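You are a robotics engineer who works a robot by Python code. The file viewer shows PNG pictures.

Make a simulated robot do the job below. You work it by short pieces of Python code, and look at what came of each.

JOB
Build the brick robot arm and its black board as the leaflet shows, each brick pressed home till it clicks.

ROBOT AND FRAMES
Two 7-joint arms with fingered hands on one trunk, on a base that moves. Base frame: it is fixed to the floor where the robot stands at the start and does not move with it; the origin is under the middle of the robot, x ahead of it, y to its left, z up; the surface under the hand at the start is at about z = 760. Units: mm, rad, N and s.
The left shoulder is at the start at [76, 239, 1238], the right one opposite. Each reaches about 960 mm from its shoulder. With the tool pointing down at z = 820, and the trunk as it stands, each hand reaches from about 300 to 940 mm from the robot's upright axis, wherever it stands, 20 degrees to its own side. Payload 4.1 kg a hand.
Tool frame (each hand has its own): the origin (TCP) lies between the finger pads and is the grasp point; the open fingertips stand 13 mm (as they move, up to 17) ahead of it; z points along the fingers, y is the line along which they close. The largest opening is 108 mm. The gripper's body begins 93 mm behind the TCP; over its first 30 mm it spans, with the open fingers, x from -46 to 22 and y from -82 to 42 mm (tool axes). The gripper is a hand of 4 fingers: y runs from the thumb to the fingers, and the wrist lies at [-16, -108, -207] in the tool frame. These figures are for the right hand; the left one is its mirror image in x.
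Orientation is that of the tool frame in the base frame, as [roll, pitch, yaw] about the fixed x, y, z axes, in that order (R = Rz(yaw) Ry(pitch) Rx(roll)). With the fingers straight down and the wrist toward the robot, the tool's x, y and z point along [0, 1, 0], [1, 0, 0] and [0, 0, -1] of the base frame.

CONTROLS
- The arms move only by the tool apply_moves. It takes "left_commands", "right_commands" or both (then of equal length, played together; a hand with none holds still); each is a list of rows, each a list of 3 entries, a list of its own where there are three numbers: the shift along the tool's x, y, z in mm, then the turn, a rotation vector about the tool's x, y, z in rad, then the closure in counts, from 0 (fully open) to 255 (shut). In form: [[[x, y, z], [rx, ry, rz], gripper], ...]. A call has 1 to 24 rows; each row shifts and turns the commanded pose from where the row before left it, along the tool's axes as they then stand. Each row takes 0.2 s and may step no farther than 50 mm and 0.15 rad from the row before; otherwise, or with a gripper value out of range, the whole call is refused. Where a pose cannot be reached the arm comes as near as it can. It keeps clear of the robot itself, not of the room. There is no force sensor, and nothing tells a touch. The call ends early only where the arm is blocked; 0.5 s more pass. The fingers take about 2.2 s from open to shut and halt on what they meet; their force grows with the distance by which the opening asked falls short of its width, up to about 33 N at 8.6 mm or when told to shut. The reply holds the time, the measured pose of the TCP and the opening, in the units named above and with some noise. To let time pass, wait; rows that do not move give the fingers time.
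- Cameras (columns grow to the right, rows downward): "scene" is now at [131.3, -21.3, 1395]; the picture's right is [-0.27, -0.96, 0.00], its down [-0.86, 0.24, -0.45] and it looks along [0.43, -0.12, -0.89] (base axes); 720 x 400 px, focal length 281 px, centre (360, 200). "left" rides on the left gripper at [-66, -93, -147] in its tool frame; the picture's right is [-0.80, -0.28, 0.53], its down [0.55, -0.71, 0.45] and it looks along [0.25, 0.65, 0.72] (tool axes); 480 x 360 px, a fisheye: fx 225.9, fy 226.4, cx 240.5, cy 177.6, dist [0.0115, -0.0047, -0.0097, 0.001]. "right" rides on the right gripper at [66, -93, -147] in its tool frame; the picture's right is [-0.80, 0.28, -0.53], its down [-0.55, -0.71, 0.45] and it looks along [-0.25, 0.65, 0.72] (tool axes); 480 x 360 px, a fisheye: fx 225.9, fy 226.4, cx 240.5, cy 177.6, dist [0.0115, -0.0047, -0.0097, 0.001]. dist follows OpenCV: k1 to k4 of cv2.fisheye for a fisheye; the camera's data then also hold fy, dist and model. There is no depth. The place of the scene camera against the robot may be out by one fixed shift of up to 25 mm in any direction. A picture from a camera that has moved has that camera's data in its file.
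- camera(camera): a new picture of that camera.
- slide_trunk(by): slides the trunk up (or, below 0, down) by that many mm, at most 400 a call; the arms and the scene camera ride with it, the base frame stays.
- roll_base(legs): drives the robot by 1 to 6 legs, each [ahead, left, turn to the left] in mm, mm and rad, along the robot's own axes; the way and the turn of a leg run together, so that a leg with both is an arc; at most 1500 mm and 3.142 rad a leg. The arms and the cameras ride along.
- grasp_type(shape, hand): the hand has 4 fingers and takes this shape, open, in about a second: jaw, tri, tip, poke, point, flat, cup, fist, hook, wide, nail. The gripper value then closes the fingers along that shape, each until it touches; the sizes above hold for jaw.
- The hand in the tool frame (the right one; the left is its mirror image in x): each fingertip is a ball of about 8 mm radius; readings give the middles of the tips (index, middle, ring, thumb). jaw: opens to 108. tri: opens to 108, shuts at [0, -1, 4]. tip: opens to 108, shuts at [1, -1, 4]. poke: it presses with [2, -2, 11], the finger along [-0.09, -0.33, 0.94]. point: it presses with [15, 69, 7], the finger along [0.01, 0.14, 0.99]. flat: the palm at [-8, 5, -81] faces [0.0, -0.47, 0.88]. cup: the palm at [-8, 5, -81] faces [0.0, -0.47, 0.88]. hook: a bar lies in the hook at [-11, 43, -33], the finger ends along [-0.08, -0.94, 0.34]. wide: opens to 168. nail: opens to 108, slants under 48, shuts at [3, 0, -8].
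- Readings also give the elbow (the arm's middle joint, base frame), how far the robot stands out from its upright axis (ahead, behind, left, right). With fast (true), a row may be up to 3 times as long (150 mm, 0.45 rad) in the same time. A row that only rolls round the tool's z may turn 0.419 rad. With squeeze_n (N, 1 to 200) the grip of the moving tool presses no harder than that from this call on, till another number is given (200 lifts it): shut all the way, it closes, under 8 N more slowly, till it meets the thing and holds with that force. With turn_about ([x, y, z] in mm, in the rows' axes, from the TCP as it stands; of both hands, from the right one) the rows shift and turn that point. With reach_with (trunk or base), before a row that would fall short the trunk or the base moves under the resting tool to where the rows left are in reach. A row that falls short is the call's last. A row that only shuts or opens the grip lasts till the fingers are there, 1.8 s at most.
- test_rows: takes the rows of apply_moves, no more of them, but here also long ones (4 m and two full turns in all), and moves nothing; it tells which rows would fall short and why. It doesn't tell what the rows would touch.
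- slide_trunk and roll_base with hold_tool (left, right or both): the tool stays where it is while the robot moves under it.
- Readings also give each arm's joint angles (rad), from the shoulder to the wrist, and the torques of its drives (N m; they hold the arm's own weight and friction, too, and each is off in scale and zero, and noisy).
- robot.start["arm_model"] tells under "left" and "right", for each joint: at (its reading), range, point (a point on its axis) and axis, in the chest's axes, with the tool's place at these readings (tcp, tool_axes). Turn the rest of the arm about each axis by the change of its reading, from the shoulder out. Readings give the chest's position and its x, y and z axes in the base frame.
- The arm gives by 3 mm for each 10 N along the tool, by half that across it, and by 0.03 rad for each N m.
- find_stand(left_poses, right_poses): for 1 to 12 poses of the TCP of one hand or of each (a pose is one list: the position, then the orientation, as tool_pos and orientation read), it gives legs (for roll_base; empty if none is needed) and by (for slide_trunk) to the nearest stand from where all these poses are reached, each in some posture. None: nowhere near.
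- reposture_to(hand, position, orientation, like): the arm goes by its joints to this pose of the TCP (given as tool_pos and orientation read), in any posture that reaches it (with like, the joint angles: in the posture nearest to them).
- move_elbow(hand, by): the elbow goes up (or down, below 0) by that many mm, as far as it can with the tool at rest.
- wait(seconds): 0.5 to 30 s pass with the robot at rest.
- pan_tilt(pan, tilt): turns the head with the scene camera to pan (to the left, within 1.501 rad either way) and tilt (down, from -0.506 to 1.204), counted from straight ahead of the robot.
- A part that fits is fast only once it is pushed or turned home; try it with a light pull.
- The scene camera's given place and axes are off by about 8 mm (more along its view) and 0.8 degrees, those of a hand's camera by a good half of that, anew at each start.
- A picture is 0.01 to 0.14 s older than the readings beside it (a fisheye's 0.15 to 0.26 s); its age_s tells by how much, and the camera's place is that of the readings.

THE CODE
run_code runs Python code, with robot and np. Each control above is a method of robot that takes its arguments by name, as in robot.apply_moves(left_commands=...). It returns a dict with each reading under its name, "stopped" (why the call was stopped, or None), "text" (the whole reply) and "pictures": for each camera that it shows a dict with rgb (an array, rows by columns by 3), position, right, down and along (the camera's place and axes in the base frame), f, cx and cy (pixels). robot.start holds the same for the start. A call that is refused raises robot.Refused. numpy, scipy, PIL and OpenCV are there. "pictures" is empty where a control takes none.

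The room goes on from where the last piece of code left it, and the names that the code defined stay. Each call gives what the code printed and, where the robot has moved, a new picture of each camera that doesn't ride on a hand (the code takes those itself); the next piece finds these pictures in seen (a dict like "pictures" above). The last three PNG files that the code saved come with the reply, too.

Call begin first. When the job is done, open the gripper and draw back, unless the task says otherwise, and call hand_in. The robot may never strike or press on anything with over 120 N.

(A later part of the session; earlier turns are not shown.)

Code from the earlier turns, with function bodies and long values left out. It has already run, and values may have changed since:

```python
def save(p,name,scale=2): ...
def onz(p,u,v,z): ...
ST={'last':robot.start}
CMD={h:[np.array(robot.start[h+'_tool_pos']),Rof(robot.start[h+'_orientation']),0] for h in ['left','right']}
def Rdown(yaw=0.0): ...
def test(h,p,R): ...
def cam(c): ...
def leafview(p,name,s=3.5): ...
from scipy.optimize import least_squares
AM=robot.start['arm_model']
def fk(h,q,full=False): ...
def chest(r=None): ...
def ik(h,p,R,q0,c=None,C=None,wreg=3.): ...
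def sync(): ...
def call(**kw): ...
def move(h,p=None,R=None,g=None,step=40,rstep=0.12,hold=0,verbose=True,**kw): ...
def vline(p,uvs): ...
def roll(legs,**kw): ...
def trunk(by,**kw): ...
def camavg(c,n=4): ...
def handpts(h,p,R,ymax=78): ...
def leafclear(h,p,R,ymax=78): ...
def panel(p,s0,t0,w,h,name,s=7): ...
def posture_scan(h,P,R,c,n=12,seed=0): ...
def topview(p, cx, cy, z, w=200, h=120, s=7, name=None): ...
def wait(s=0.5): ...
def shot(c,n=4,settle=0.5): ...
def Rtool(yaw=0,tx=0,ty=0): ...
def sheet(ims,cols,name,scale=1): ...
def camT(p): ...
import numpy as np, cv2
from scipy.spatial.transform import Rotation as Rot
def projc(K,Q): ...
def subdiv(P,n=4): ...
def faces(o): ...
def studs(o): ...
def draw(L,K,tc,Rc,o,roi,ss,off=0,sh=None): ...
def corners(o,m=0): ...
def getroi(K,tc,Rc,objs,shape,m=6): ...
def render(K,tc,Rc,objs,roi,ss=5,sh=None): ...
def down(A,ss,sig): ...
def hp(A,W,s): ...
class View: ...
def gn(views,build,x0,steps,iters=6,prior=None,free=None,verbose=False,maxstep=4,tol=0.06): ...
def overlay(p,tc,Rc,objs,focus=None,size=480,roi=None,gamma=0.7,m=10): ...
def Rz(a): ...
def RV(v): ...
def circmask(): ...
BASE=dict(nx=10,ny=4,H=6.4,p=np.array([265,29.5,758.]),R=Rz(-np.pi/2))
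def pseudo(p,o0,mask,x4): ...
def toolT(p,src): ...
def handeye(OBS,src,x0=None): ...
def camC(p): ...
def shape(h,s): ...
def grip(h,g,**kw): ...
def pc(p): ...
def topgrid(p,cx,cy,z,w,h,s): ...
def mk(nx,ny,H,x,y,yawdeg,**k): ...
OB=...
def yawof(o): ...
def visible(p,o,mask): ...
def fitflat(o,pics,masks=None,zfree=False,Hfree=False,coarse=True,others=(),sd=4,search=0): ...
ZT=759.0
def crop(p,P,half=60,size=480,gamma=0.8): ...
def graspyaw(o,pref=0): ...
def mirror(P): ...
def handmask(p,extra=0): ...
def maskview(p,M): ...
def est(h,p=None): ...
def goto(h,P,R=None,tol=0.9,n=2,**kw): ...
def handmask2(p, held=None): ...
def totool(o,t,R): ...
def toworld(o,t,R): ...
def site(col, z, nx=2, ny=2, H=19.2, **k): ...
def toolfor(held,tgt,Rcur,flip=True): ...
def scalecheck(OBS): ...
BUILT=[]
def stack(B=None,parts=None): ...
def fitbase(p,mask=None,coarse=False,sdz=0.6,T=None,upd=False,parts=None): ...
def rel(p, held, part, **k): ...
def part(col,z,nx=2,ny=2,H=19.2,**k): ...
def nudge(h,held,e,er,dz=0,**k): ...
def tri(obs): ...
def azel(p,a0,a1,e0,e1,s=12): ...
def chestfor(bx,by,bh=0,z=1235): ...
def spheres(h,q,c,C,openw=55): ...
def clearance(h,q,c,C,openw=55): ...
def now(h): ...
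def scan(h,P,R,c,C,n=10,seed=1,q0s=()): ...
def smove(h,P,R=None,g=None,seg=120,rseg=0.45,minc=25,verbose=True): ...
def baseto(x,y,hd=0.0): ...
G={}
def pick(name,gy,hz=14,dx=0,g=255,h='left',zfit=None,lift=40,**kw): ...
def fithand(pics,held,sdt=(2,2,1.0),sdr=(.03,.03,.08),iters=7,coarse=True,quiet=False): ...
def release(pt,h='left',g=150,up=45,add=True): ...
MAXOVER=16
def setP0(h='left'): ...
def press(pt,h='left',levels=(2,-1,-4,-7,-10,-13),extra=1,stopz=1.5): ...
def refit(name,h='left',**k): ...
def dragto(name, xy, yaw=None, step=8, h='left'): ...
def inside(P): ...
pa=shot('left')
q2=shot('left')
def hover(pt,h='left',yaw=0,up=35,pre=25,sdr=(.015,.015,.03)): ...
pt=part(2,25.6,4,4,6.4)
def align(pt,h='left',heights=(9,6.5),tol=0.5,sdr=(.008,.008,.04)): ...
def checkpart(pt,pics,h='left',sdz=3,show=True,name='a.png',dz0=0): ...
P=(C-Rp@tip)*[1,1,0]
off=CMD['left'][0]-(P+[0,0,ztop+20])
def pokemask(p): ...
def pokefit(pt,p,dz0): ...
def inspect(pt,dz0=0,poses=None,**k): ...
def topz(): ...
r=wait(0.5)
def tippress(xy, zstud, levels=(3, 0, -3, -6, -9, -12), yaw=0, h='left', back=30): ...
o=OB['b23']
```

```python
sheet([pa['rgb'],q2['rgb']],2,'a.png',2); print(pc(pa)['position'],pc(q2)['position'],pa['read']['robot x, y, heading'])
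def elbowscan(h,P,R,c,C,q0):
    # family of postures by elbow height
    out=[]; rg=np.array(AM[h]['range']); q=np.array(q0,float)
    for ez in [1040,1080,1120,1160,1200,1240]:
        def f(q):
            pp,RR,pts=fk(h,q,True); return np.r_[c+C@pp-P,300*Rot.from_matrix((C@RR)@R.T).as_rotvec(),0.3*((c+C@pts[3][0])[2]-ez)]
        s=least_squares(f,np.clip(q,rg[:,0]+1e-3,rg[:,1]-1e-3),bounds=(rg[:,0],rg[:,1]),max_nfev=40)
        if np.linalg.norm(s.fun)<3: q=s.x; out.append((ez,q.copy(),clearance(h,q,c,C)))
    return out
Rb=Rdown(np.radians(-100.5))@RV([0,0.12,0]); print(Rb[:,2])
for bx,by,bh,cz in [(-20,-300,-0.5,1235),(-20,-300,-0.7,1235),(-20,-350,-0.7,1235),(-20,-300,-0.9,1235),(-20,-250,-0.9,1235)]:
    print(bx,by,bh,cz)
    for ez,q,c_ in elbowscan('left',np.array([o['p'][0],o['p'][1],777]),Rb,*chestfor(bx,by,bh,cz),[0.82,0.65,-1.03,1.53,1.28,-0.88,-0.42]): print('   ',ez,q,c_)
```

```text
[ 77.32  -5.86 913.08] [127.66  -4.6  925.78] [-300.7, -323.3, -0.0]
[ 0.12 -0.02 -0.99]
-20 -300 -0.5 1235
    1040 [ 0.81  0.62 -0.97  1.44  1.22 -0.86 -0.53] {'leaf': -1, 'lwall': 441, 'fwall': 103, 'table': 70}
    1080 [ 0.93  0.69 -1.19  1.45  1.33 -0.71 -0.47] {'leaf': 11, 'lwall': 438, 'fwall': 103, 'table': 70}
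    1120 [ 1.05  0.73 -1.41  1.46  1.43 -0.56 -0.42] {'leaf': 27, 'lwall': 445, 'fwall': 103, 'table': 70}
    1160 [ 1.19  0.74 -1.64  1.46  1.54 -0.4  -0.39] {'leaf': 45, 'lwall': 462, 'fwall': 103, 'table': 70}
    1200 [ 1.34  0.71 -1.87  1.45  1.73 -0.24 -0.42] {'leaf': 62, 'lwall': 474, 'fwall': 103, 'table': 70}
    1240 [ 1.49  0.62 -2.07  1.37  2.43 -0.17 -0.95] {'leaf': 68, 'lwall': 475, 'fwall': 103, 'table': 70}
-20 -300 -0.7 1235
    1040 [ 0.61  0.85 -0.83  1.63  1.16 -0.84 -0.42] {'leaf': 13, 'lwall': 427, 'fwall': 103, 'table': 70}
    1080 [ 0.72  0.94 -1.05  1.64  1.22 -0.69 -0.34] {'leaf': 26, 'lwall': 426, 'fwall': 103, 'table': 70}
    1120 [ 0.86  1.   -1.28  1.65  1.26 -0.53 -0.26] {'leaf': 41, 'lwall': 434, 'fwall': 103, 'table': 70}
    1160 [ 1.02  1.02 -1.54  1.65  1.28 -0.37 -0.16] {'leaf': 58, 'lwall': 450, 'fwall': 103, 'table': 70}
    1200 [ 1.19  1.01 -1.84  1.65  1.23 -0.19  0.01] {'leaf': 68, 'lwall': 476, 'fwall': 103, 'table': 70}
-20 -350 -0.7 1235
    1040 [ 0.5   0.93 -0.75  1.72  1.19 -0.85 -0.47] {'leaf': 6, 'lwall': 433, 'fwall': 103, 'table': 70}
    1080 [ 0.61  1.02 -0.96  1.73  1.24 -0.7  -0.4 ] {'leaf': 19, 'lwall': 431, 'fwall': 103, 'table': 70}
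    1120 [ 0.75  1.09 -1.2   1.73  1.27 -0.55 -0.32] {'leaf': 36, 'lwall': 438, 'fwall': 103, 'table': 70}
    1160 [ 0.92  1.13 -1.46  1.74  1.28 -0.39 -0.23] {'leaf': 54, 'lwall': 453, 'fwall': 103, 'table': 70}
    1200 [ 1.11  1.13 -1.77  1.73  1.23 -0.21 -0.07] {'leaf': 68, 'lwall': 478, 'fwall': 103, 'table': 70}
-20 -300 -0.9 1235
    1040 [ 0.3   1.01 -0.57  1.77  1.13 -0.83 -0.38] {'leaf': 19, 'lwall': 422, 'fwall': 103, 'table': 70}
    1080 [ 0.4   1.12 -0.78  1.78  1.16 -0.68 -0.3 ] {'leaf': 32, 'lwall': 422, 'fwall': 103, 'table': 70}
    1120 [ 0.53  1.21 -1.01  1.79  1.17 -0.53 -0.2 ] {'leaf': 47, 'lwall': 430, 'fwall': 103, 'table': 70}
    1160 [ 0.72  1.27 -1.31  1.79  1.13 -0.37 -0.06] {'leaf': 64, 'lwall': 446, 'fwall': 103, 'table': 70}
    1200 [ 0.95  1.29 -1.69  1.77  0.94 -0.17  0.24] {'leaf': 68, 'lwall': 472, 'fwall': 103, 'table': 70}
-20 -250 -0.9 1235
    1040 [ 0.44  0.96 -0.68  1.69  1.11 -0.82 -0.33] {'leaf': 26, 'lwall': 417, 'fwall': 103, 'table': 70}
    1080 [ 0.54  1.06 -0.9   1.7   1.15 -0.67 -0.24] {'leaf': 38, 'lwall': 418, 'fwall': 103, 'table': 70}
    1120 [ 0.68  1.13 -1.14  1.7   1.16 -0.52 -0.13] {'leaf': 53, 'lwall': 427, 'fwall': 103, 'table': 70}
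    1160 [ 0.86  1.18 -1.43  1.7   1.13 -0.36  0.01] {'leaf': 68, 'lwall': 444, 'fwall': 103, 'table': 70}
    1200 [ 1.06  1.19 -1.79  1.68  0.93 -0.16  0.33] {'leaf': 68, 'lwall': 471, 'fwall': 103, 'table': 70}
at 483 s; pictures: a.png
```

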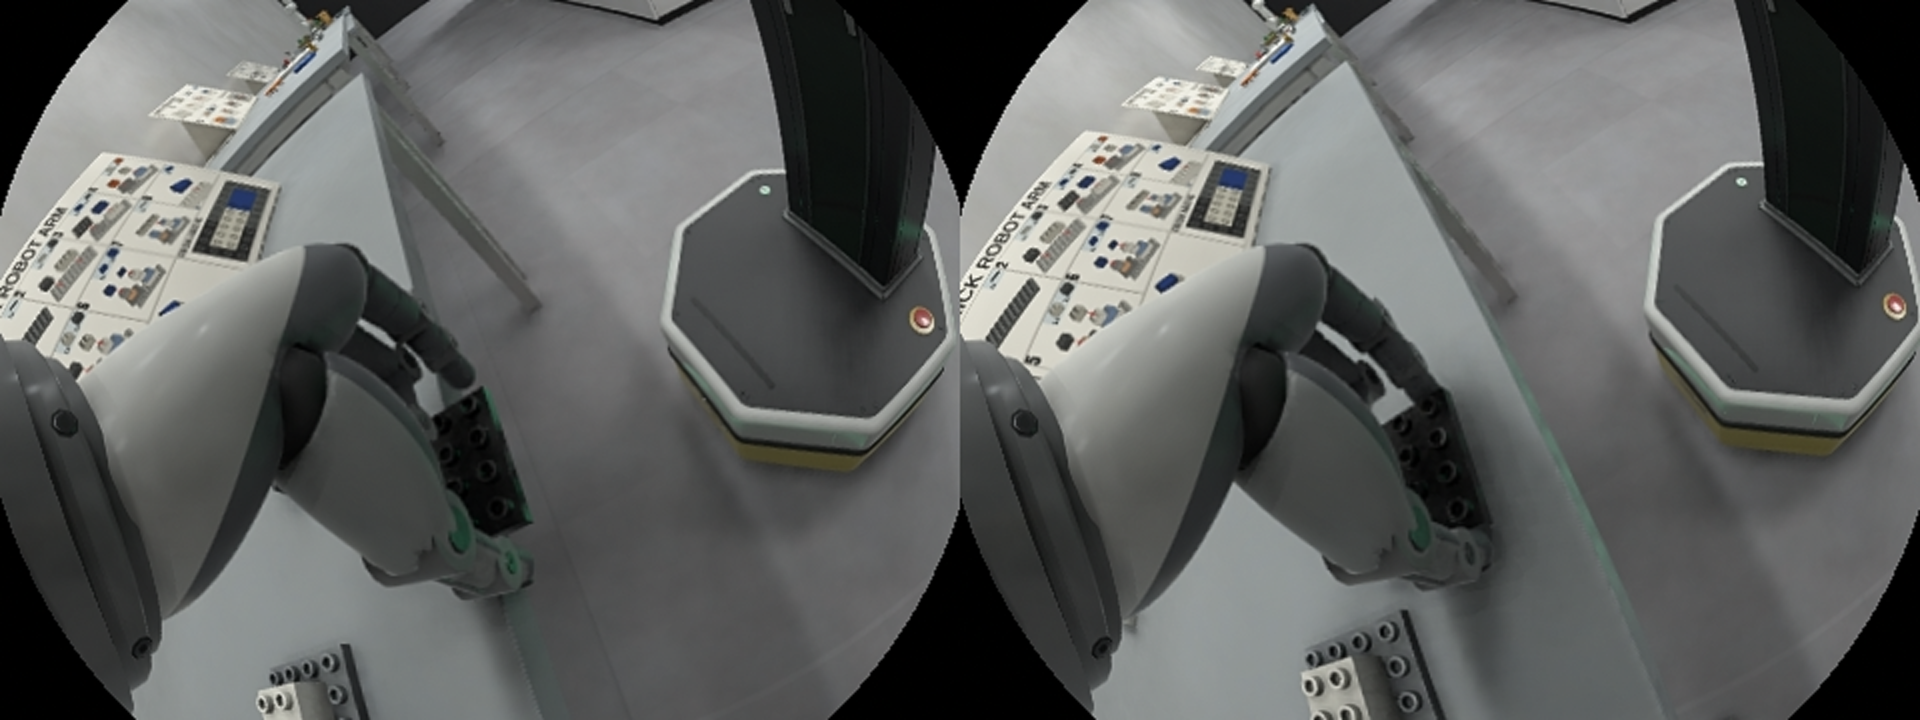

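```python
for z in (200,280):
    print(z,[ (onz(pc(pa),u/2,v/2,z)-[-300.7,-323.3,0]).round() for u,v in [(786,213),(884,294),(920,257),(665,320),(745,410),(875,420),(680,230)]])
Rb=Rdown(np.radians(-100.5))@RV([0,-0.1,0]); print(Rb[:,2])
for bx,by,bh,cz in [(40,-300,-0.6,1235),(40,-250,-0.8,1235),(80,-250,-0.7,1235)]:
    print(bx,by,bh,cz)
    for ez,q,c_ in elbowscan('left',np.array([o['p'][0],o['p'][1],777]),Rb,*chestfor(bx,by,bh,cz),[0.82,0.65,-1.03,1.53,1.28,-0.88,-0.42]): print('   ',ez,q,c_)
```

```text
200 [array([-101., -159.,  200.]), array([-103.,  102.,  200.]), array([-230.,  106.,  200.]), array([ 244., -137.,  200.]), array([237.,  92., 200.]), array([ 77., 246., 200.]), array([  88., -290.,  200.])]
280 [array([ -47., -105.,  280.]), array([-49., 127., 280.]), array([-161.,  129.,  280.]), array([259., -86., 280.]), array([252., 117., 280.]), array([110., 254., 280.]), array([ 121., -222.,  280.])]
[-0.1   0.02 -1.  ]
40 -300 -0.6 1235
    1040 [ 0.72  0.74 -0.92  1.59  1.36 -0.93 -0.41] {'leaf': 54, 'lwall': 430, 'fwall': 52, 'table': 68}
    1080 [ 0.84  0.81 -1.13  1.59  1.46 -0.78 -0.37] {'leaf': 70, 'lwall': 430, 'fwall': 52, 'table': 68}
    1120 [ 0.97  0.86 -1.34  1.6   1.57 -0.63 -0.36] {'leaf': 85, 'lwall': 439, 'fwall': 52, 'table': 68}
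    1160 [ 1.12  0.87 -1.56  1.6   1.7  -0.49 -0.38] {'leaf': 99, 'lwall': 456, 'fwall': 52, 'table': 68}
    1200 [ 1.27  0.85 -1.79  1.58  1.92 -0.35 -0.48] {'leaf': 100, 'lwall': 484, 'fwall': 52, 'table': 68}
    1240 [ 1.43  0.78 -2.    1.51  2.45 -0.26 -0.86] {'leaf': 100, 'lwall': 489, 'fwall': 52, 'table': 68}
40 -250 -0.8 1235
    1040 [ 0.59  0.87 -0.8   1.65  1.31 -0.9  -0.31] {'leaf': 73, 'lwall': 419, 'fwall': 52, 'table': 68}
    1080 [ 0.7   0.95 -1.01  1.66  1.39 -0.75 -0.26] {'leaf': 86, 'lwall': 421, 'fwall': 52, 'table': 68}
    1120 [ 0.84  1.01 -1.24  1.67  1.47 -0.6  -0.23] {'leaf': 99, 'lwall': 431, 'fwall': 52, 'table': 68}
    1160 [ 1.    1.04 -1.49  1.67  1.56 -0.44 -0.21] {'leaf': 100, 'lwall': 449, 'fwall': 52, 'table': 68}
    1200 [ 1.17  1.03 -1.75  1.67  1.71 -0.29 -0.24] {'leaf': 100, 'lwall': 476, 'fwall': 52, 'table': 68}
    1240 [ 1.36  0.97 -1.99  1.64  2.12 -0.17 -0.52] {'leaf': 100, 'lwall': 481, 'fwall': 52, 'table': 68}
80 -250 -0.7 1235
    1040 [ 0.69  0.79 -0.96  1.69  1.23 -0.86 -0.2 ] {'leaf': 91, 'lwall': 409, 'fwall': 52, 'table': 68}
    1080 [ 0.81  0.86 -1.17  1.7   1.3  -0.71 -0.13] {'leaf': 100, 'lwall': 413, 'fwall': 52, 'table': 68}
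    1120 [ 0.95  0.9  -1.38  1.71  1.35 -0.56 -0.07] {'leaf': 100, 'lwall': 424, 'fwall': 52, 'table': 68}
    1160 [ 1.1   0.92 -1.61  1.71  1.4  -0.4  -0.01] {'leaf': 100, 'lwall': 443, 'fwall': 52, 'table': 68}
    1200 [ 1.26  0.9  -1.86  1.71  1.43 -0.23  0.07] {'leaf': 100, 'lwall': 456, 'fwall': 52, 'table': 68}
    1240 [ 1.42  0.83 -2.16  1.7   1.26 -0.    0.36] {'leaf': 100, 'lwall': 457, 'fwall': 51, 'table': 68}
at 483 s; pictures: none, as the robot has not moved
```

```python
def baseto(x,y,hd=0.0,**kw):
    bx,by,bh=ST['last']['robot x, y, heading']; th=hd-bh; d=Rz(-bh)@np.array([x-bx,y-by,0])
    if abs(th)>1e-3:
        d=Rz(-th/2)@d*(th/2)/np.sin(th/2)
    r=roll([[float(d[0]),float(d[1]),float(th)]],**kw); print('   ',now('left'),now('right'),[l for l in r['text'].split('\n') if 'short' in l or 'bump' in l or 'stopp' in l]); return r
smove('left',[420,60,900],Rdown(-0.5))
baseto(-100,-290,-0.3,hold_tool='left')
smove('left',[580,0,900],Rdown(-1.0))
baseto(40,-250,-0.8,hold_tool='left')
print(ST['last']['left_joint angles'],ST['last']['left_elbow'])
```

```text
left at [418.9  59.5 898.3] {'leaf': 284, 'lwall': 190, 'fwall': 369, 'table': 194} q [0.572, 0.782, -0.281, 1.557, 0.995, -1.246, -0.129]
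base [-99.5, -287.1, -0.292] None L [414.1, 61.3, 899.7] R [345.2, -685.8, 1170.1]
    {'leaf': 287, 'lwall': 108, 'fwall': 373, 'table': 193} {'leaf': 153, 'lwall': 892, 'fwall': 403, 'table': 463} []
left at [581.    0.4 898.8] {'leaf': 243, 'lwall': 126, 'fwall': 204, 'table': 192} q [0.168, 1.042, -0.026, 1.834, 1.351, -1.239, -0.417]
base [38.8, -251.7, -0.803] None L [580.2, 1.3, 897.2] R [236.2, -814.5, 1168.7]
    {'leaf': 243, 'lwall': 109, 'fwall': 205, 'table': 191} {'leaf': 265, 'lwall': 831, 'fwall': 512, 'table': 464} []
[-0.976, 0.682, 0.805, 2.374, 1.382, -1.103, -0.414] [214.9, 225.7, 1089.2]
at 497 s; pictures: scene
```

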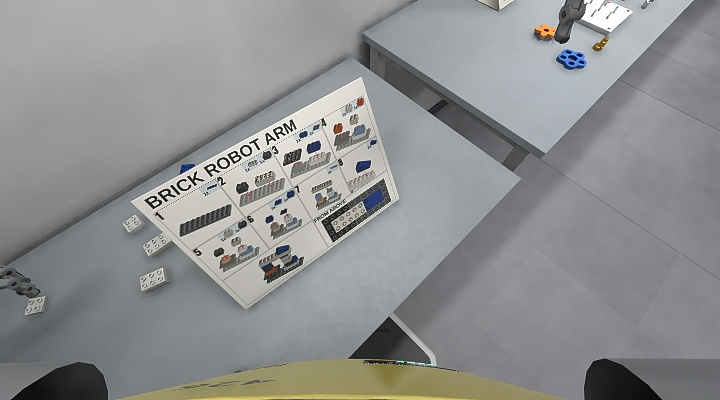

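```python
smove('left',[660,-150,880],Rdown(-1.5),seg=50,rseg=0.2,minc=45); print(ST['last']['left_elbow'])
smove('left',[670,-300,860],Rdown(np.radians(-100.5)),seg=40,rseg=0.2,minc=45); print(ST['last']['left_elbow'])
p=shot('left'); save(p,'a.png')
```

```text
left at [ 658.8 -151.1  880.4] {'leaf': 163, 'lwall': 148, 'fwall': 115, 'table': 175} q [-0.504, 0.969, 0.463, 2.187, 1.45, -1.23, -0.578]
[399.7, 177.1, 1054.0]
left at [ 669.6 -299.6  860. ] {'leaf': 100, 'lwall': 239, 'fwall': 68, 'table': 156} q [-0.065, 0.988, 0.045, 2.082, 1.375, -1.271, -0.567]
[500.5, 80.0, 1025.4]
at 504 s; pictures: scene, a.png
```

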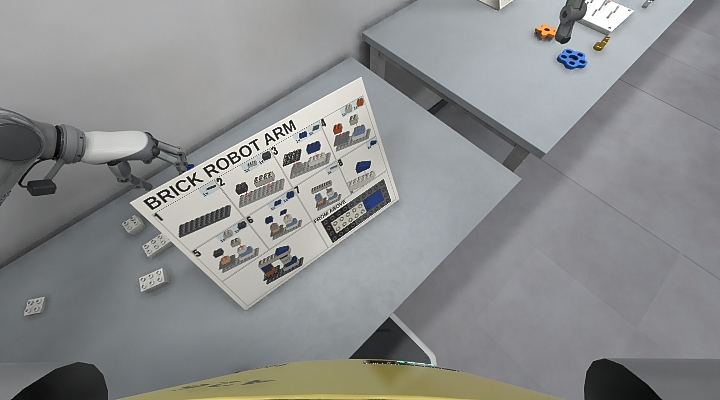

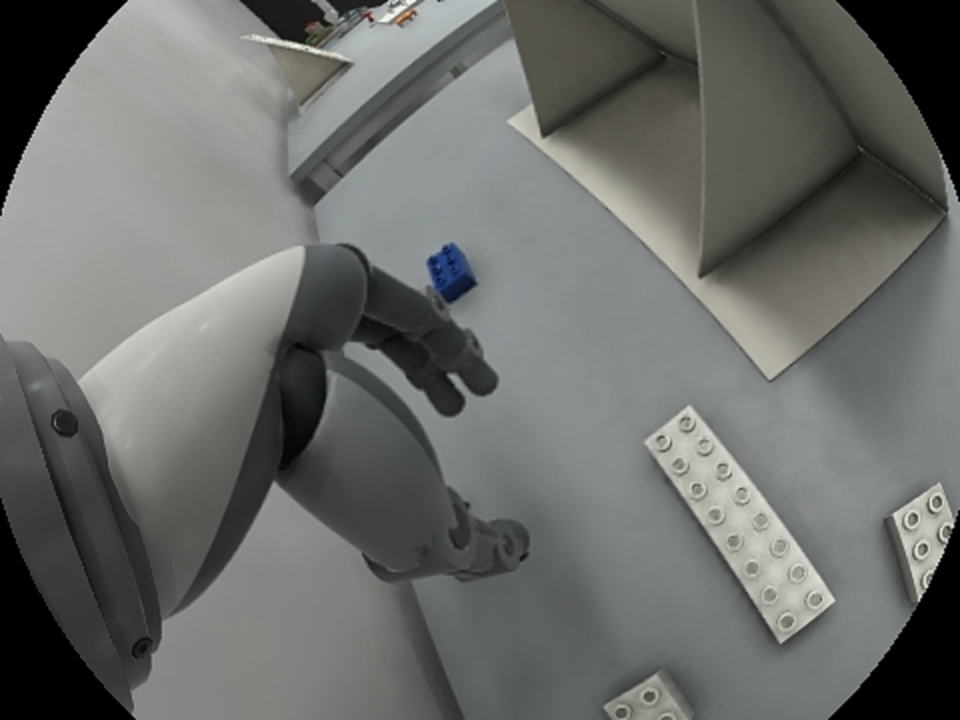

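```python
def elbow(h,by):
    r=robot.move_elbow(hand=h,by=by); ST['last']=r; print('elbow',r[h+'_elbow'],r[h+'_joint angles'],now(h),r['stopped']); return r
p,o2,r2=refit('b23',sd=8)
elbow('left',80); sync(); grip('left',85)
gy=graspyaw(OB['b23'],0)-np.pi/2; print(np.degrees(gy))
smove('left',[655,-420,840],Rdown(gy),seg=40,minc=45); print(ST['last']['left_elbow'])
smove('left',np.r_[OB['b23']['p'][:2],820],Rdown(gy),seg=30,minc=45); print(ST['last']['left_elbow'])
p=shot('left'); save(p,'a.png')
```

```text
b23 at [ 643.52 -526.66  759.  ] -100.6 [0.77]
elbow [531.3, 101.2, 1101.2] [-0.052, 1.229, -0.148, 2.082, 1.478, -0.995, -0.527] {'leaf': 102, 'lwall': 214, 'fwall': 66, 'table': 156} None
-100.59562483179954
left at [ 655.6 -419.6  841.1] {'leaf': 80, 'lwall': 308, 'fwall': 74, 'table': 136} q [0.25, 1.019, -0.403, 2.009, 1.244, -1.068, -0.342]
[558.5, 2.8, 1042.3]
left at [ 642.7 -527.   818.8] {'leaf': 53, 'lwall': 408, 'fwall': 81, 'table': 114} q [0.452, 0.808, -0.56, 1.836, 1.093, -1.094, -0.269]
[569.8, -96.1, 1003.0]
at 515 s; pictures: scene, a.png
```

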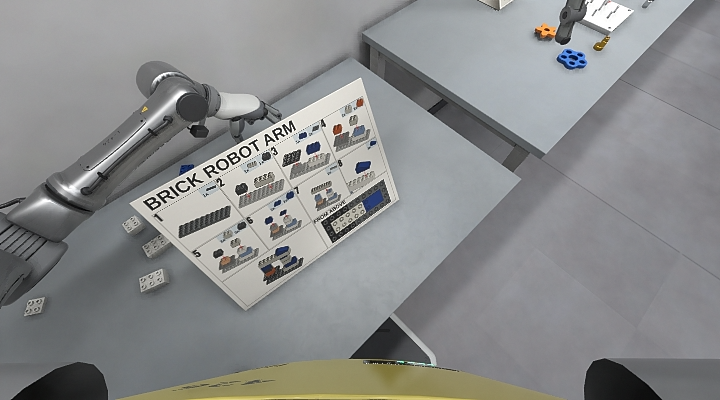

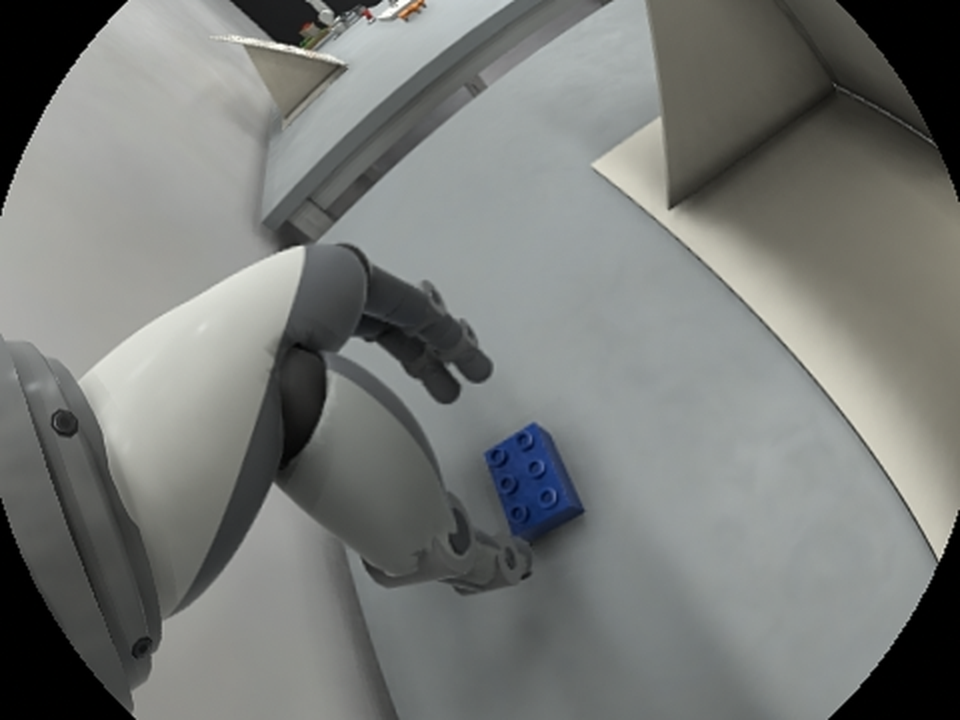

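```python
elbow('left',70); sync()
held=pick('b23',gy,hz=13,lift=50); print(now('left'))
smove('left',[655,-420,850],Rdown(gy),seg=30,minc=40)
smove('left',[665,-300,870],Rdown(gy),seg=40,minc=40)
smove('left',[650,-150,880],Rdown(-1.5),seg=50,minc=40)
```

```text
elbow [609.7, -83.2, 1068.4] [0.586, 0.974, -0.833, 1.847, 1.166, -0.871, -0.155] {'leaf': 77, 'lwall': 397, 'fwall': 81, 'table': 113} None
seen at [ 643.56 -528.16  759.  ] -100.7 moved [ 0.04 -1.5   0.  ] [0.74]
left goto [ 643.56 -528.16  798.  ] left over [ 0.2   0.19 -1.29] [ 0.7  -0.78 -3.85] cmd offset [ 1.02  0.71 -1.66]
gap 36.2 [[-9.0, 26.5, 4.6], [9.4, 27.7, 4.0], [26.7, -6.8, -65.4], [1.5, -30.1, 3.4]]
gap 36.2
expected [-0.33 -1.14 18.61]
in hand p [-0.38 -0.48 18.23] tilt [-2.81  3.7 ] yaw 90.34 change [-0.07  0.69 -0.38] [2.6  2.06 3.41] r2 0.77
in hand p [-0.4  -0.52 18.23] tilt [-2.48  0.53] yaw 90.33 change [-0.02 -0.08  0.  ] [-3.17 -0.33 -0.16] r2 0.78
{'leaf': 79, 'lwall': 398, 'fwall': 79, 'table': 121}
left at [ 656.3 -419.5  852.2] {'leaf': 76, 'lwall': 298, 'fwall': 75, 'table': 147} q [0.415, 1.248, -0.714, 2.039, 1.326, -0.798, -0.236]
left at [ 663.4 -300.6  870. ] {'leaf': 94, 'lwall': 223, 'fwall': 75, 'table': 165} q [0.173, 1.567, -0.606, 2.131, 1.644, -0.595, -0.506]
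left at [ 645.4 -150.3  881.8] {'leaf': 152, 'lwall': 220, 'fwall': 127, 'table': 175} q [-0.066, 2.007, -0.705, 2.115, 2.8, -0.229, -1.449]
at 536 s; pictures: scene, a.png
```

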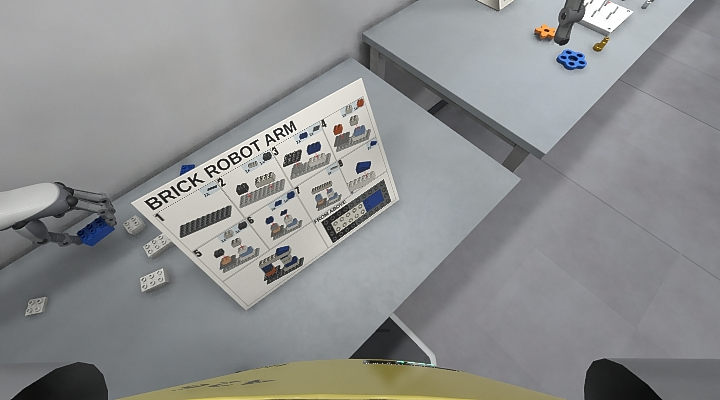

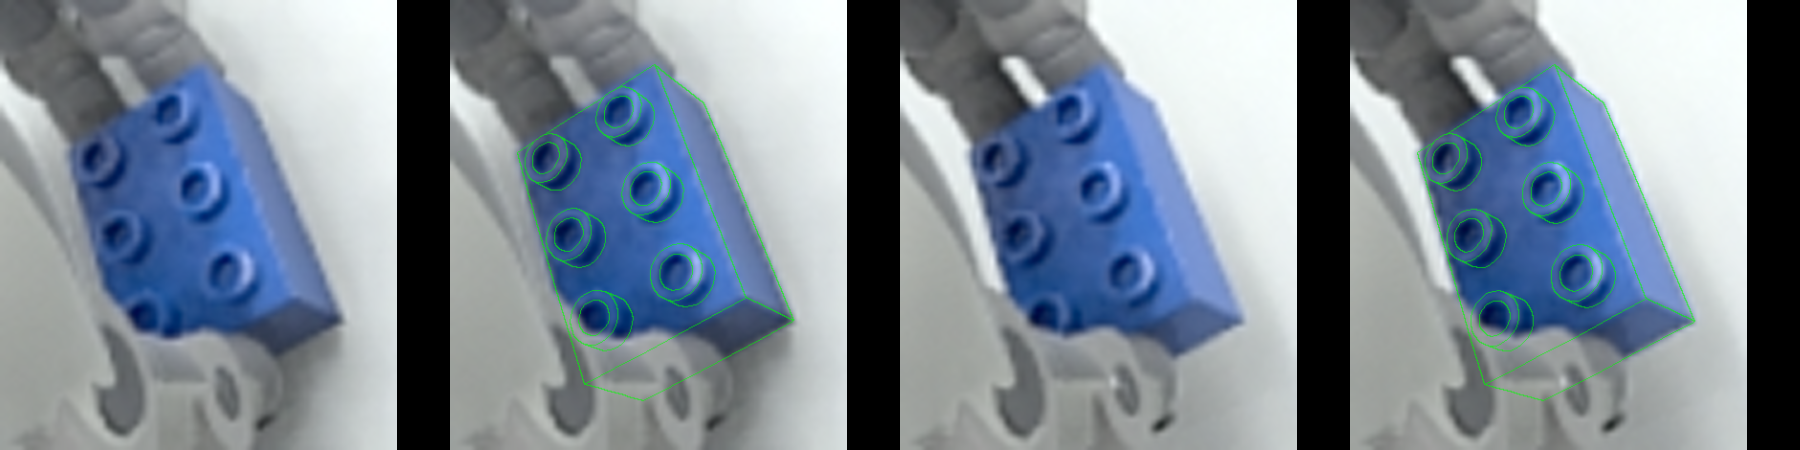

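```python
print(ST['last']['left_elbow']); elbow('left',-100); sync(); elbow('left',-60); sync()
```

```text
[531.0, 91.0, 1378.0]
elbow [498.1, 138.6, 1336.9] [1.749, 2.079, -2.501, 2.208, 1.993, -0.295, -0.845] {'leaf': 153, 'lwall': 176, 'fwall': 126, 'table': 175} None
elbow [498.1, 138.6, 1336.9] [1.747, 2.079, -2.499, 2.208, 1.993, -0.295, -0.846] {'leaf': 153, 'lwall': 176, 'fwall': 126, 'table': 175} None
at 540 s; pictures: scene
```

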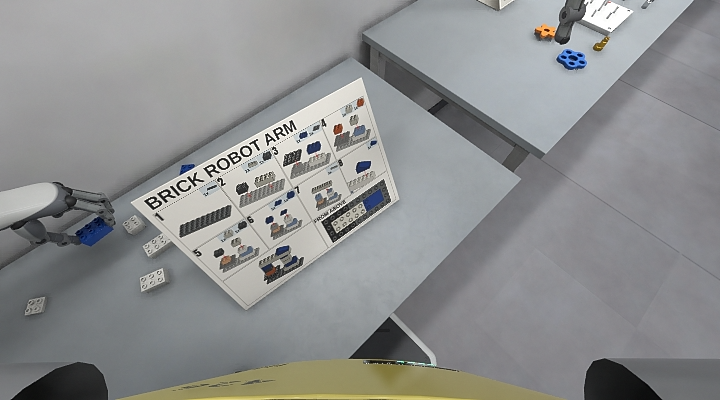

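```python
smove('left',[662,-290,875],Rdown(-1.7),seg=40,minc=40); print(ST['last']['left_elbow'])
for i in range(3):
    ez=ST['last']['left_elbow'][2]
    if ez<1070: break
    elbow('left',-min(100,ez-1040)); sync()
```

```text
left at [ 665.9 -292.2  872.4] {'leaf': 95, 'lwall': 283, 'fwall': 78, 'table': 167} q [1.426, 1.686, -2.107, 2.154, 1.878, -0.197, -0.609]
[596.5, 28.4, 1337.0]
elbow [564.7, 95.6, 1238.4] [0.141, 1.621, -0.6, 2.157, 1.628, -0.538, -0.438] {'leaf': 95, 'lwall': 216, 'fwall': 80, 'table': 169} None
elbow [530.8, 117.5, 1131.9] [-0.115, 1.311, -0.138, 2.136, 1.485, -0.901, -0.45] {'leaf': 96, 'lwall': 197, 'fwall': 80, 'table': 168} None
elbow [496.1, 99.6, 1044.8] [-0.12, 1.052, 0.054, 2.136, 1.381, -1.196, -0.49] {'leaf': 95, 'lwall': 217, 'fwall': 81, 'table': 168} None
at 547 s; pictures: scene
```

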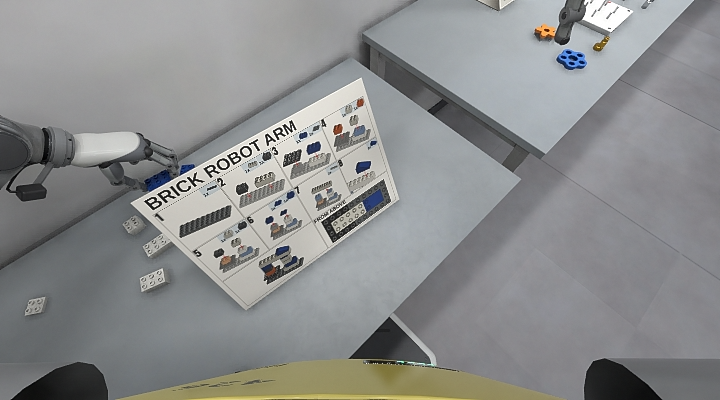

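```python
smove('left',[650,-150,865],Rdown(-1.4),seg=50,rseg=0.2,minc=40); print(ST['last']['left_elbow'])
smove('left',[605,0,820],Rdown(-1.0),seg=50,rseg=0.2,minc=40); print(ST['last']['left_elbow'])
def putdown(name,h='left',g=90):
    held=G['held']; t,R=est(h); hw=toworld(held,t,R)
    move(h,CMD[h][0]+[0,0,ZT+8-hw['p'][2]],step=12,verbose=False); t,R=est(h); hw=toworld(held,t,R)
    move(h,CMD[h][0]+[0,0,ZT-0.7-hw['p'][2]],step=4,verbose=False); t,R=est(h); hw=toworld(held,t,R)
    grip(h,g); move(h,CMD[h][0]+[0,0,40],step=12,verbose=False)
    OB[name]=dict(hw,p=np.r_[hw['p'][:2],ZT],R=Rz(yawof(hw))); return refit(name,h)
p,o2,r2=putdown('b23')
shape('left','tip'); grip('left',255,squeeze_n=15)
smove('left',[660,-150,860],Rdown(-1.05),seg=50,rseg=0.2,minc=40)
smove('left',[705,-320,830],Rdown(-1.05)@RV([0.08,0.14,0]),seg=40,rseg=0.2,minc=30); print(CMD['left'][1][:,2])
p,o2,r2=refit('bpl',sd=6); save(p,'a.png')
```

```text
left at [ 646.7 -150.   863.3] {'leaf': 156, 'lwall': 136, 'fwall': 132, 'table': 158} q [-0.579, 0.977, 0.41, 2.225, 1.37, -1.1, -0.473]
[384.2, 189.7, 1069.1]
left at [603.2  -2.2 821.1] {'leaf': 251, 'lwall': 118, 'fwall': 182, 'table': 114} q [-0.895, 0.702, 0.593, 2.206, 1.278, -0.963, -0.483]
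[236.7, 214.4, 1064.9]
b23 at [601.91   0.68 759.  ] -58.6 [0.75]
left at [ 658.9 -152.8  861.7] {'leaf': 138, 'lwall': 153, 'fwall': 118, 'table': 156} q [-0.55, 0.85, 0.38, 2.293, 1.025, -1.124, -0.08]
left at [ 703.4 -322.9  828.6] {'leaf': 58, 'lwall': 289, 'fwall': 66, 'table': 124} q [-0.023, 0.766, -0.115, 2.117, 0.562, -1.325, 0.157]
[ 0.08  0.14 -0.99]
bpl at [ 751.55 -342.73  759.  ] -41.1 [0.95]
at 577 s; pictures: scene, a.png
```

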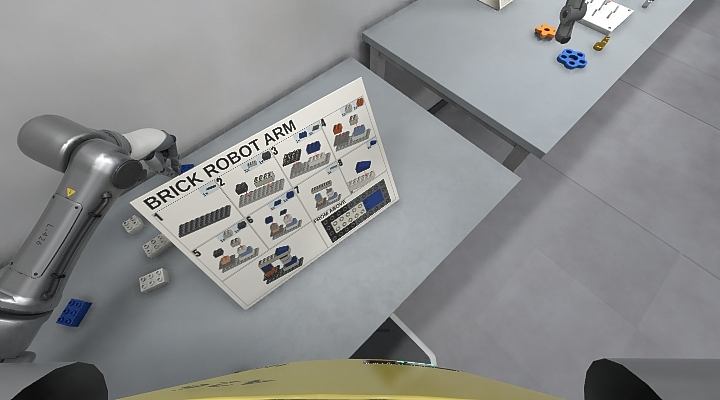

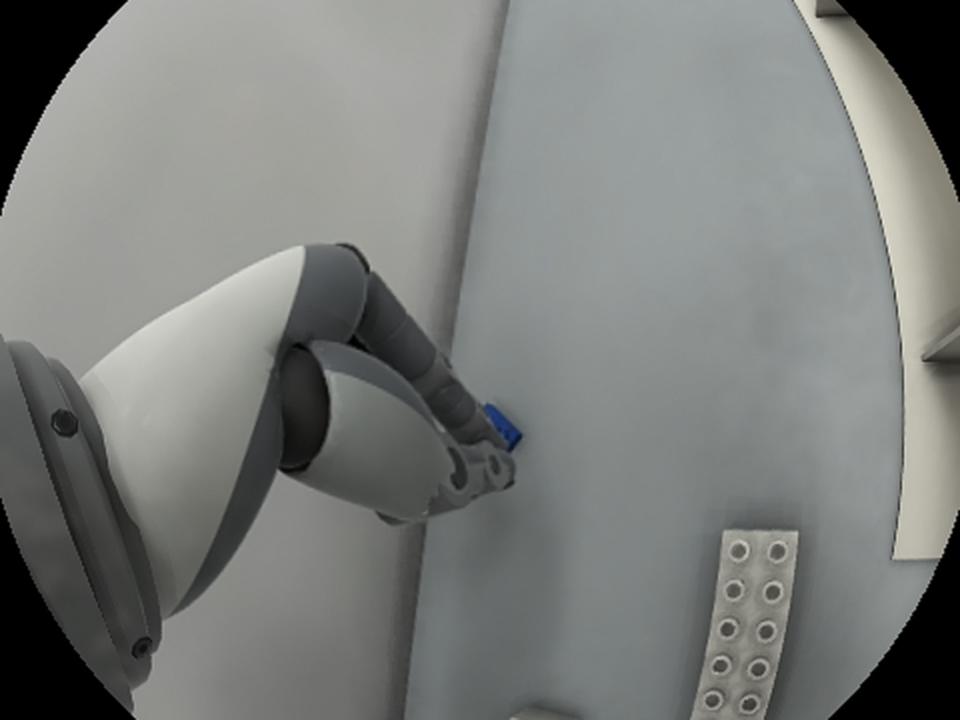

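```python
shape('left','poke'); grip('left',0,squeeze_n=200); wait(0.5); tip=np.array(ST['last']['left_fingertips'][0]); print(tip)
Rp=Rot.from_rotvec([0,-0.08,0]).as_matrix()@CMD['left'][1]; print(Rp[:,2])
o=OB['bpl']; P=o['p']*[1,1,0]+[0,0,775.5]-Rp@tip; print(P)
smove('left',P+[0,0,20],Rp,seg=20,minc=15)
goto('left',P+[0,0,10],Rp,tol=0.8); off=CMD['left'][0]-(P+[0,0,10])
for z in [2,0,-2,-4]:
    move('left',P+off+[0,0,z],step=3,verbose=False); p=shot('left',1); r=ST['last']; print(z,toolT(p,'both')[0]-P,r['left_fingertips'][0],r['left_joint torques'][:4])
print(now('left'))
def dragby(name,d,step=8,h='left',R=None,show=True):
    p0,R0,_=CMD[h]; d=np.r_[d,0]; move(h,p0+d,R,step=step,rstep=0.05,verbose=False); p=shot(h,3); t,Rm=toolT(p,'both'); tp=t+Rm@np.array(ST['last'][h+'_fingertips'][0])
    OB[name]=dict(OB[name],p=np.r_[tp[:2],ZT]); print('tip',tp,now(h),ST['last'][h+'_joint torques'][:4]); return p
p=dragby('bpl',[-30,15])
sheet([crop(p,toolT(p,'both')[0],50,600)],1,'a.png')
```

```text
[-3.2 -0.7  2.3]
[ 0.16  0.14 -0.98]
[ 754.25 -342.09  778.39]
left at [ 753.4 -343.2  800.5] {'leaf': 78, 'lwall': 317, 'fwall': 22, 'table': 95} q [0.056, 0.733, -0.171, 1.93, 0.478, -1.194, 0.094]
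left goto [ 754.25 -342.09  788.39] left over [ 0.41 -0.53  0.63] [ 1.46 -2.29 -2.36] cmd offset [ 0.22  2.64 -1.93]
2 [-1.15  1.01  1.68] [-3.2, -0.7, 2.3] [9.56, 15.92, 7.13, 5.35]
0 [-2.48  1.07  0.81] [-3.2, -0.7, 2.3] [8.85, 13.86, 6.06, 4.66]
-2 [-2.28  0.42  0.47] [-3.4, -0.5, 3.5] [7.9, 13.79, 4.39, 3.71]
-4 [-1.2   0.11  0.86] [-2.6, 0.0, 3.0] [6.21, 11.58, 2.65, 2.56]
{'leaf': 81, 'lwall': 319, 'fwall': 22, 'table': 74}
tip [ 726.01 -329.7   775.24] {'leaf': 67, 'lwall': 300, 'fwall': 51, 'table': 74} [2.65, 12.21, 2.02, 1.89]
at 594 s; pictures: scene, a.png
```

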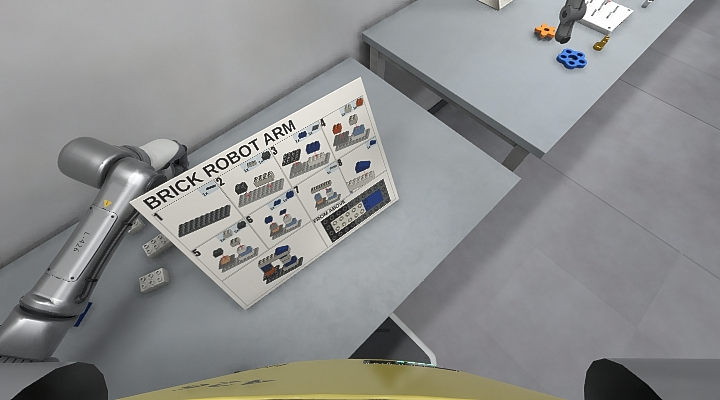

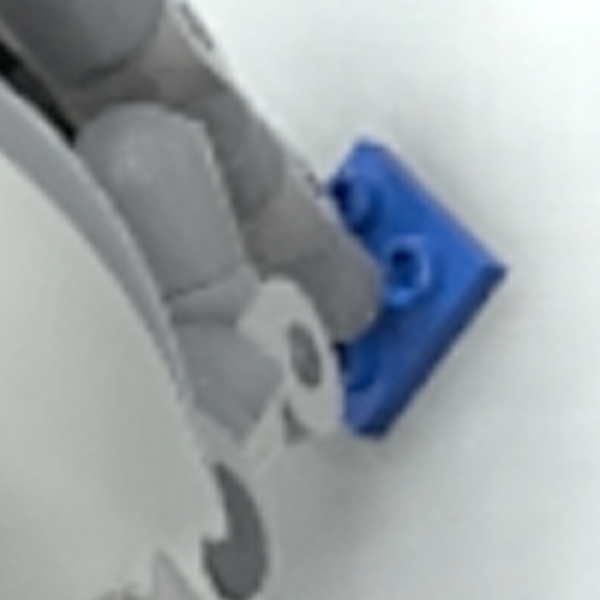

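```python
def dragpath(name,pts,Rs=None,minc=15):
    ims=[]
    for i,xy in enumerate(pts):
        d=np.array(xy)-OB[name]['p'][:2]; p=dragby(name,d,R=None if Rs is None else Rs[i]); ims.append(crop(p,toolT(p,'both')[0],50,300))
        assert min(now('left').values())>minc
        t,Rm=toolT(p,'both'); u,v=projc(p,(OB[name]['p']+[0,0,5]-camC(p)[0])@camC(p)[1]); W=p['f32'][int(v)-22:int(v)+22,int(u)-22:int(u)+22]
        nb=int(((W[...,2]-W[...,0])>25).sum()); print('   blue px',nb); assert nb>150
    sheet(ims,4,'a.png')
move('left',CMD['left'][0]+[0,0,1],verbose=False)
dragpath('bpl',[(738,-280),(750,-215),(752,-140),(705,-95),(640,-75)])
```

```text
tip [ 734.77 -281.77  775.59] {'leaf': 76, 'lwall': 265, 'fwall': 43, 'table': 74} [3.62, 14.9, 4.17, 2.03]
   blue px 682
tip [ 744.36 -208.91  775.57] {'leaf': 119, 'lwall': 219, 'fwall': 29, 'table': 73} [3.79, 17.66, 6.01, 3.05]
   blue px 777
tip [ 758.15 -147.07  775.98] {'leaf': 170, 'lwall': 183, 'fwall': 28, 'table': 74} [0.29, 16.4, 5.33, 1.02]
   blue px 675
tip [703.29 -90.96 775.33] {'leaf': 190, 'lwall': 144, 'fwall': 82, 'table': 74} [-3.09, 14.39, 4.34, 1.87]
   blue px 607
tip [641.35 -74.95 775.78] {'leaf': 192, 'lwall': 129, 'fwall': 147, 'table': 73} [-4.78, 12.74, 3.02, 1.84]
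   blue px 572
at 608 s; pictures: scene, a.png
```

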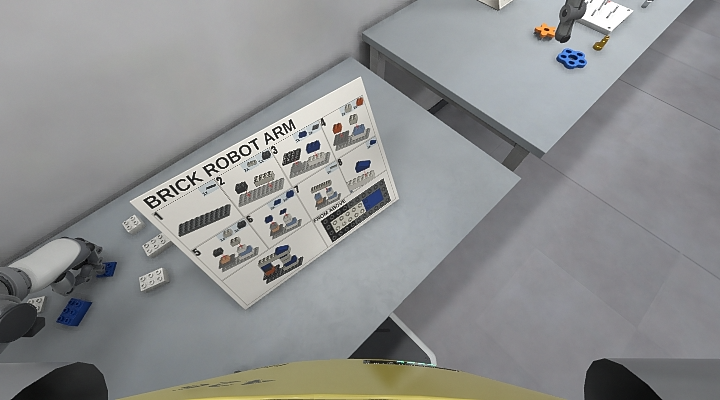

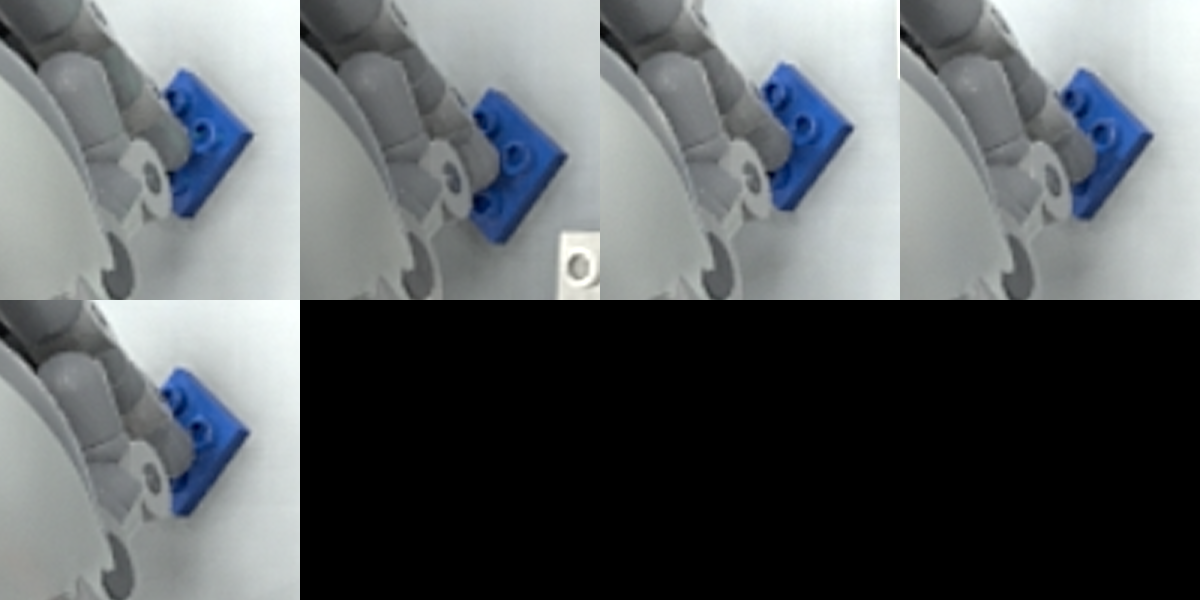

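```python
move('left',CMD['left'][0]+[0,0,10],step=3,verbose=False); move('left',CMD['left'][0]+[0,0,70],step=20,verbose=False)
smove('left',[590,-20,890],Rdown(-0.8),seg=50,rseg=0.2,minc=40)
baseto(-60,-260,-0.35,hold_tool='left')
shape('left','tri'); grip('left',125)
smove('left',[560,0,880],Rdown(0),seg=60,rseg=0.3,minc=40)
baseto(-140,-220,0,hold_tool='left')
gy=graspyaw(OB['b23']); print(np.degrees(gy))
smove('left',np.r_[OB['b23']['p'][:2],818],Rdown(gy))
p=shot('left'); save(p,'a.png')
```

```text
left at [589.3 -22.  890.9] {'leaf': 230, 'lwall': 103, 'fwall': 192, 'table': 182} q [-1.004, 0.735, 0.651, 2.426, 1.087, -0.949, -0.042]
base [-58.6, -262.2, -0.354] None L [595.1, -28.9, 889.4] R [360.9, -684.7, 1169.4]
    {'leaf': 224, 'lwall': 93, 'fwall': 188, 'table': 184} {'leaf': 148, 'lwall': 864, 'fwall': 388, 'table': 464} []
left at [560.4  -0.4 879.5] {'leaf': 174, 'lwall': 132, 'fwall': 227, 'table': 151} q [-0.103, 0.829, -0.051, 2.251, 0.394, -1.454, 0.826]
base [-138.2, -224.0, -0.012] None L [562.5, -4.2, 880.0] R [401.5, -476.0, 1168.0]
    {'leaf': 166, 'lwall': 168, 'fwall': 223, 'table': 147} {'leaf': 146, 'lwall': 774, 'fwall': 355, 'table': 463} []
31.406263467036414
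left at [602.9   0.4 820.1] {'leaf': 140, 'lwall': 244, 'fwall': 195, 'table': 115} q [0.623, 0.319, -0.531, 1.405, -0.002, -1.497, 1.15]
at 628 s; pictures: scene, a.png
```

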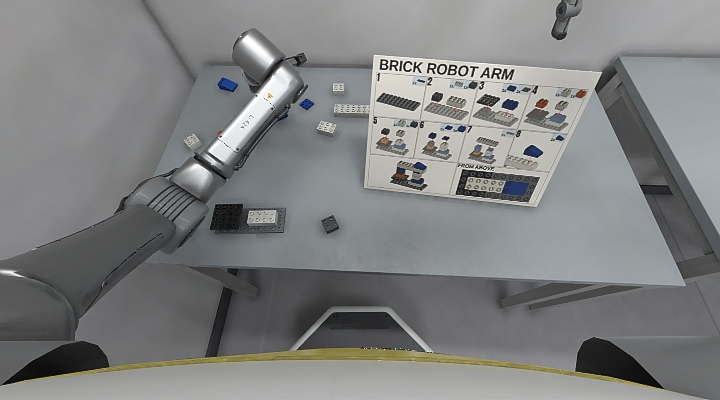

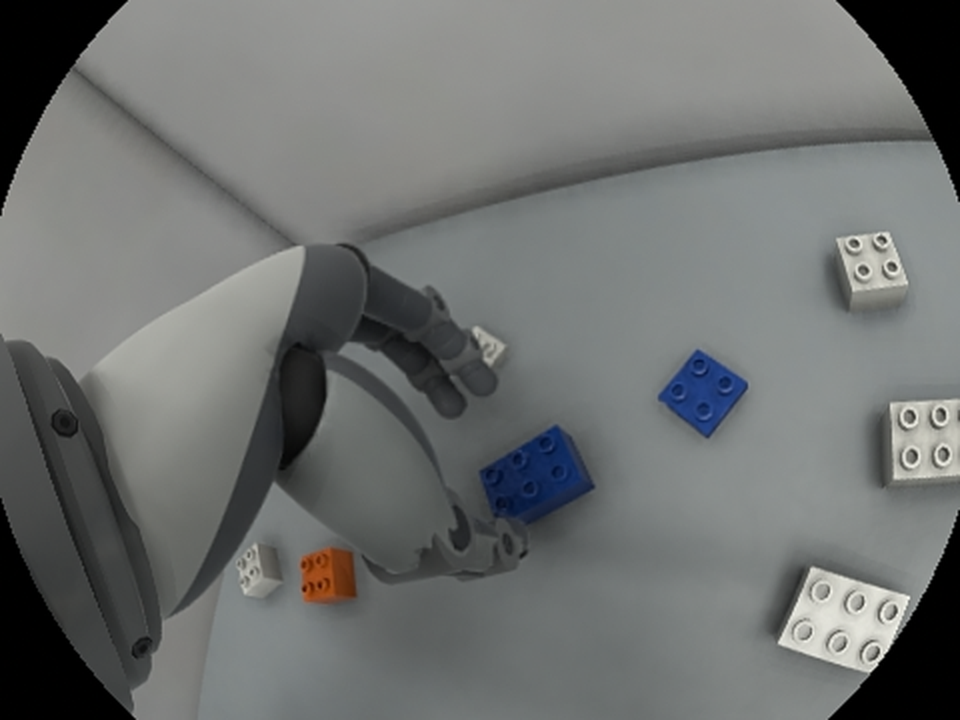

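```python
held=pick('b23',gy,hz=13,squeeze_n=200)
smove('left',[450,0,880],Rdown(0))
baseto(-250,-230,0)
pt=part(7.5,25.6,3,2)
hover(pt,up=25); align(pt)
```

```text
seen at [602.46  -0.07 759.  ] -59.1 moved [ 0.55 -0.74  0.  ] [0.8]
left goto [602.46  -0.07 798.  ] left over [-0.91  0.96  0.31] [-0.76 -1.    2.57] cmd offset [-0.05  0.91 -1.77]
gap 21.5 [[-10.2, 18.7, 4.1], [9.7, 18.3, 4.7], [26.9, -6.6, -70.5], [0.7, -22.7, 3.3]]
gap 21.6
expected [-0.22 -0.79 16.85]
in hand p [-0.72 -0.52 16.58] tilt [-1.18  2.1 ] yaw 179.94 change [-0.52  0.29 -0.27] [1.59 1.87 2.  ] r2 0.52
in hand p [-0.7  -0.47 16.33] tilt [-6.36  3.24] yaw 179.93 change [-0.05  0.06 -0.25] [ 1.14  5.18 -0.26] r2 0.5
left at [450.   -0.2 882.8] {'leaf': 208, 'lwall': 143, 'fwall': 336, 'table': 121} q [0.346, 0.565, -0.513, 2.136, 0.253, -1.597, 0.785]
base [-253.1, -224.8, 0.0] None L [334.6, 1.9, 880.7] R [290.3, -475.5, 1169.1]
    {'leaf': 244, 'lwall': 155, 'fwall': 452, 'table': 176} {'leaf': 204, 'lwall': 781, 'fwall': 466, 'table': 463} []
left at [268.7 -11.6 853. ] {'leaf': 242, 'lwall': 157, 'fwall': 519, 'table': 147} q [0.183, 0.555, -0.578, 2.269, 0.122, -1.581, 0.819]
in hand p [-0.39 -0.77 16.3 ] tilt [-13.17  13.42] yaw 179.0 change [ 0.22 -0.16 -0.02] [ 10.02   6.94 -16.34] r2 0.49
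plate [269.93  26.26 759.75] -90.11 r2 0.68
  brick must move [  0.83  -0.72 -26.75] turn(mrad) [ -7.7  -10.97 -21.53]
plate [269.92  26.28 759.7 ] -90.09 r2 0.68
  brick must move [  0.85  -0.7  -26.8 ] turn(mrad) [ -7.69 -10.97 -21.07]
in hand p [-0.35 -0.79 16.41] tilt [-13.93  14.86] yaw 178.87 change [ 0.02 -0.    0.11] [ 1.41  0.79 -2.29] r2 0.52
plate [270.47  26.05 759.28] -90.15 r2 0.75
  brick must move [ 0.59 -0.31 -8.  ] turn(mrad) [-2.42  2.59  3.22]
in hand p [-0.29 -0.71 16.5 ] tilt [-14.92  15.57] yaw 179.01 change [0.07 0.08 0.2 ] [2.15 1.75 0.23] r2 0.53
plate [270.51  26.65 758.8 ] -90.16 r2 0.75
  brick must move [-0.29  0.44 -7.17] turn(mrad) [-3.3   2.37  5.44]
at 647 s; pictures: scene, a.png
```

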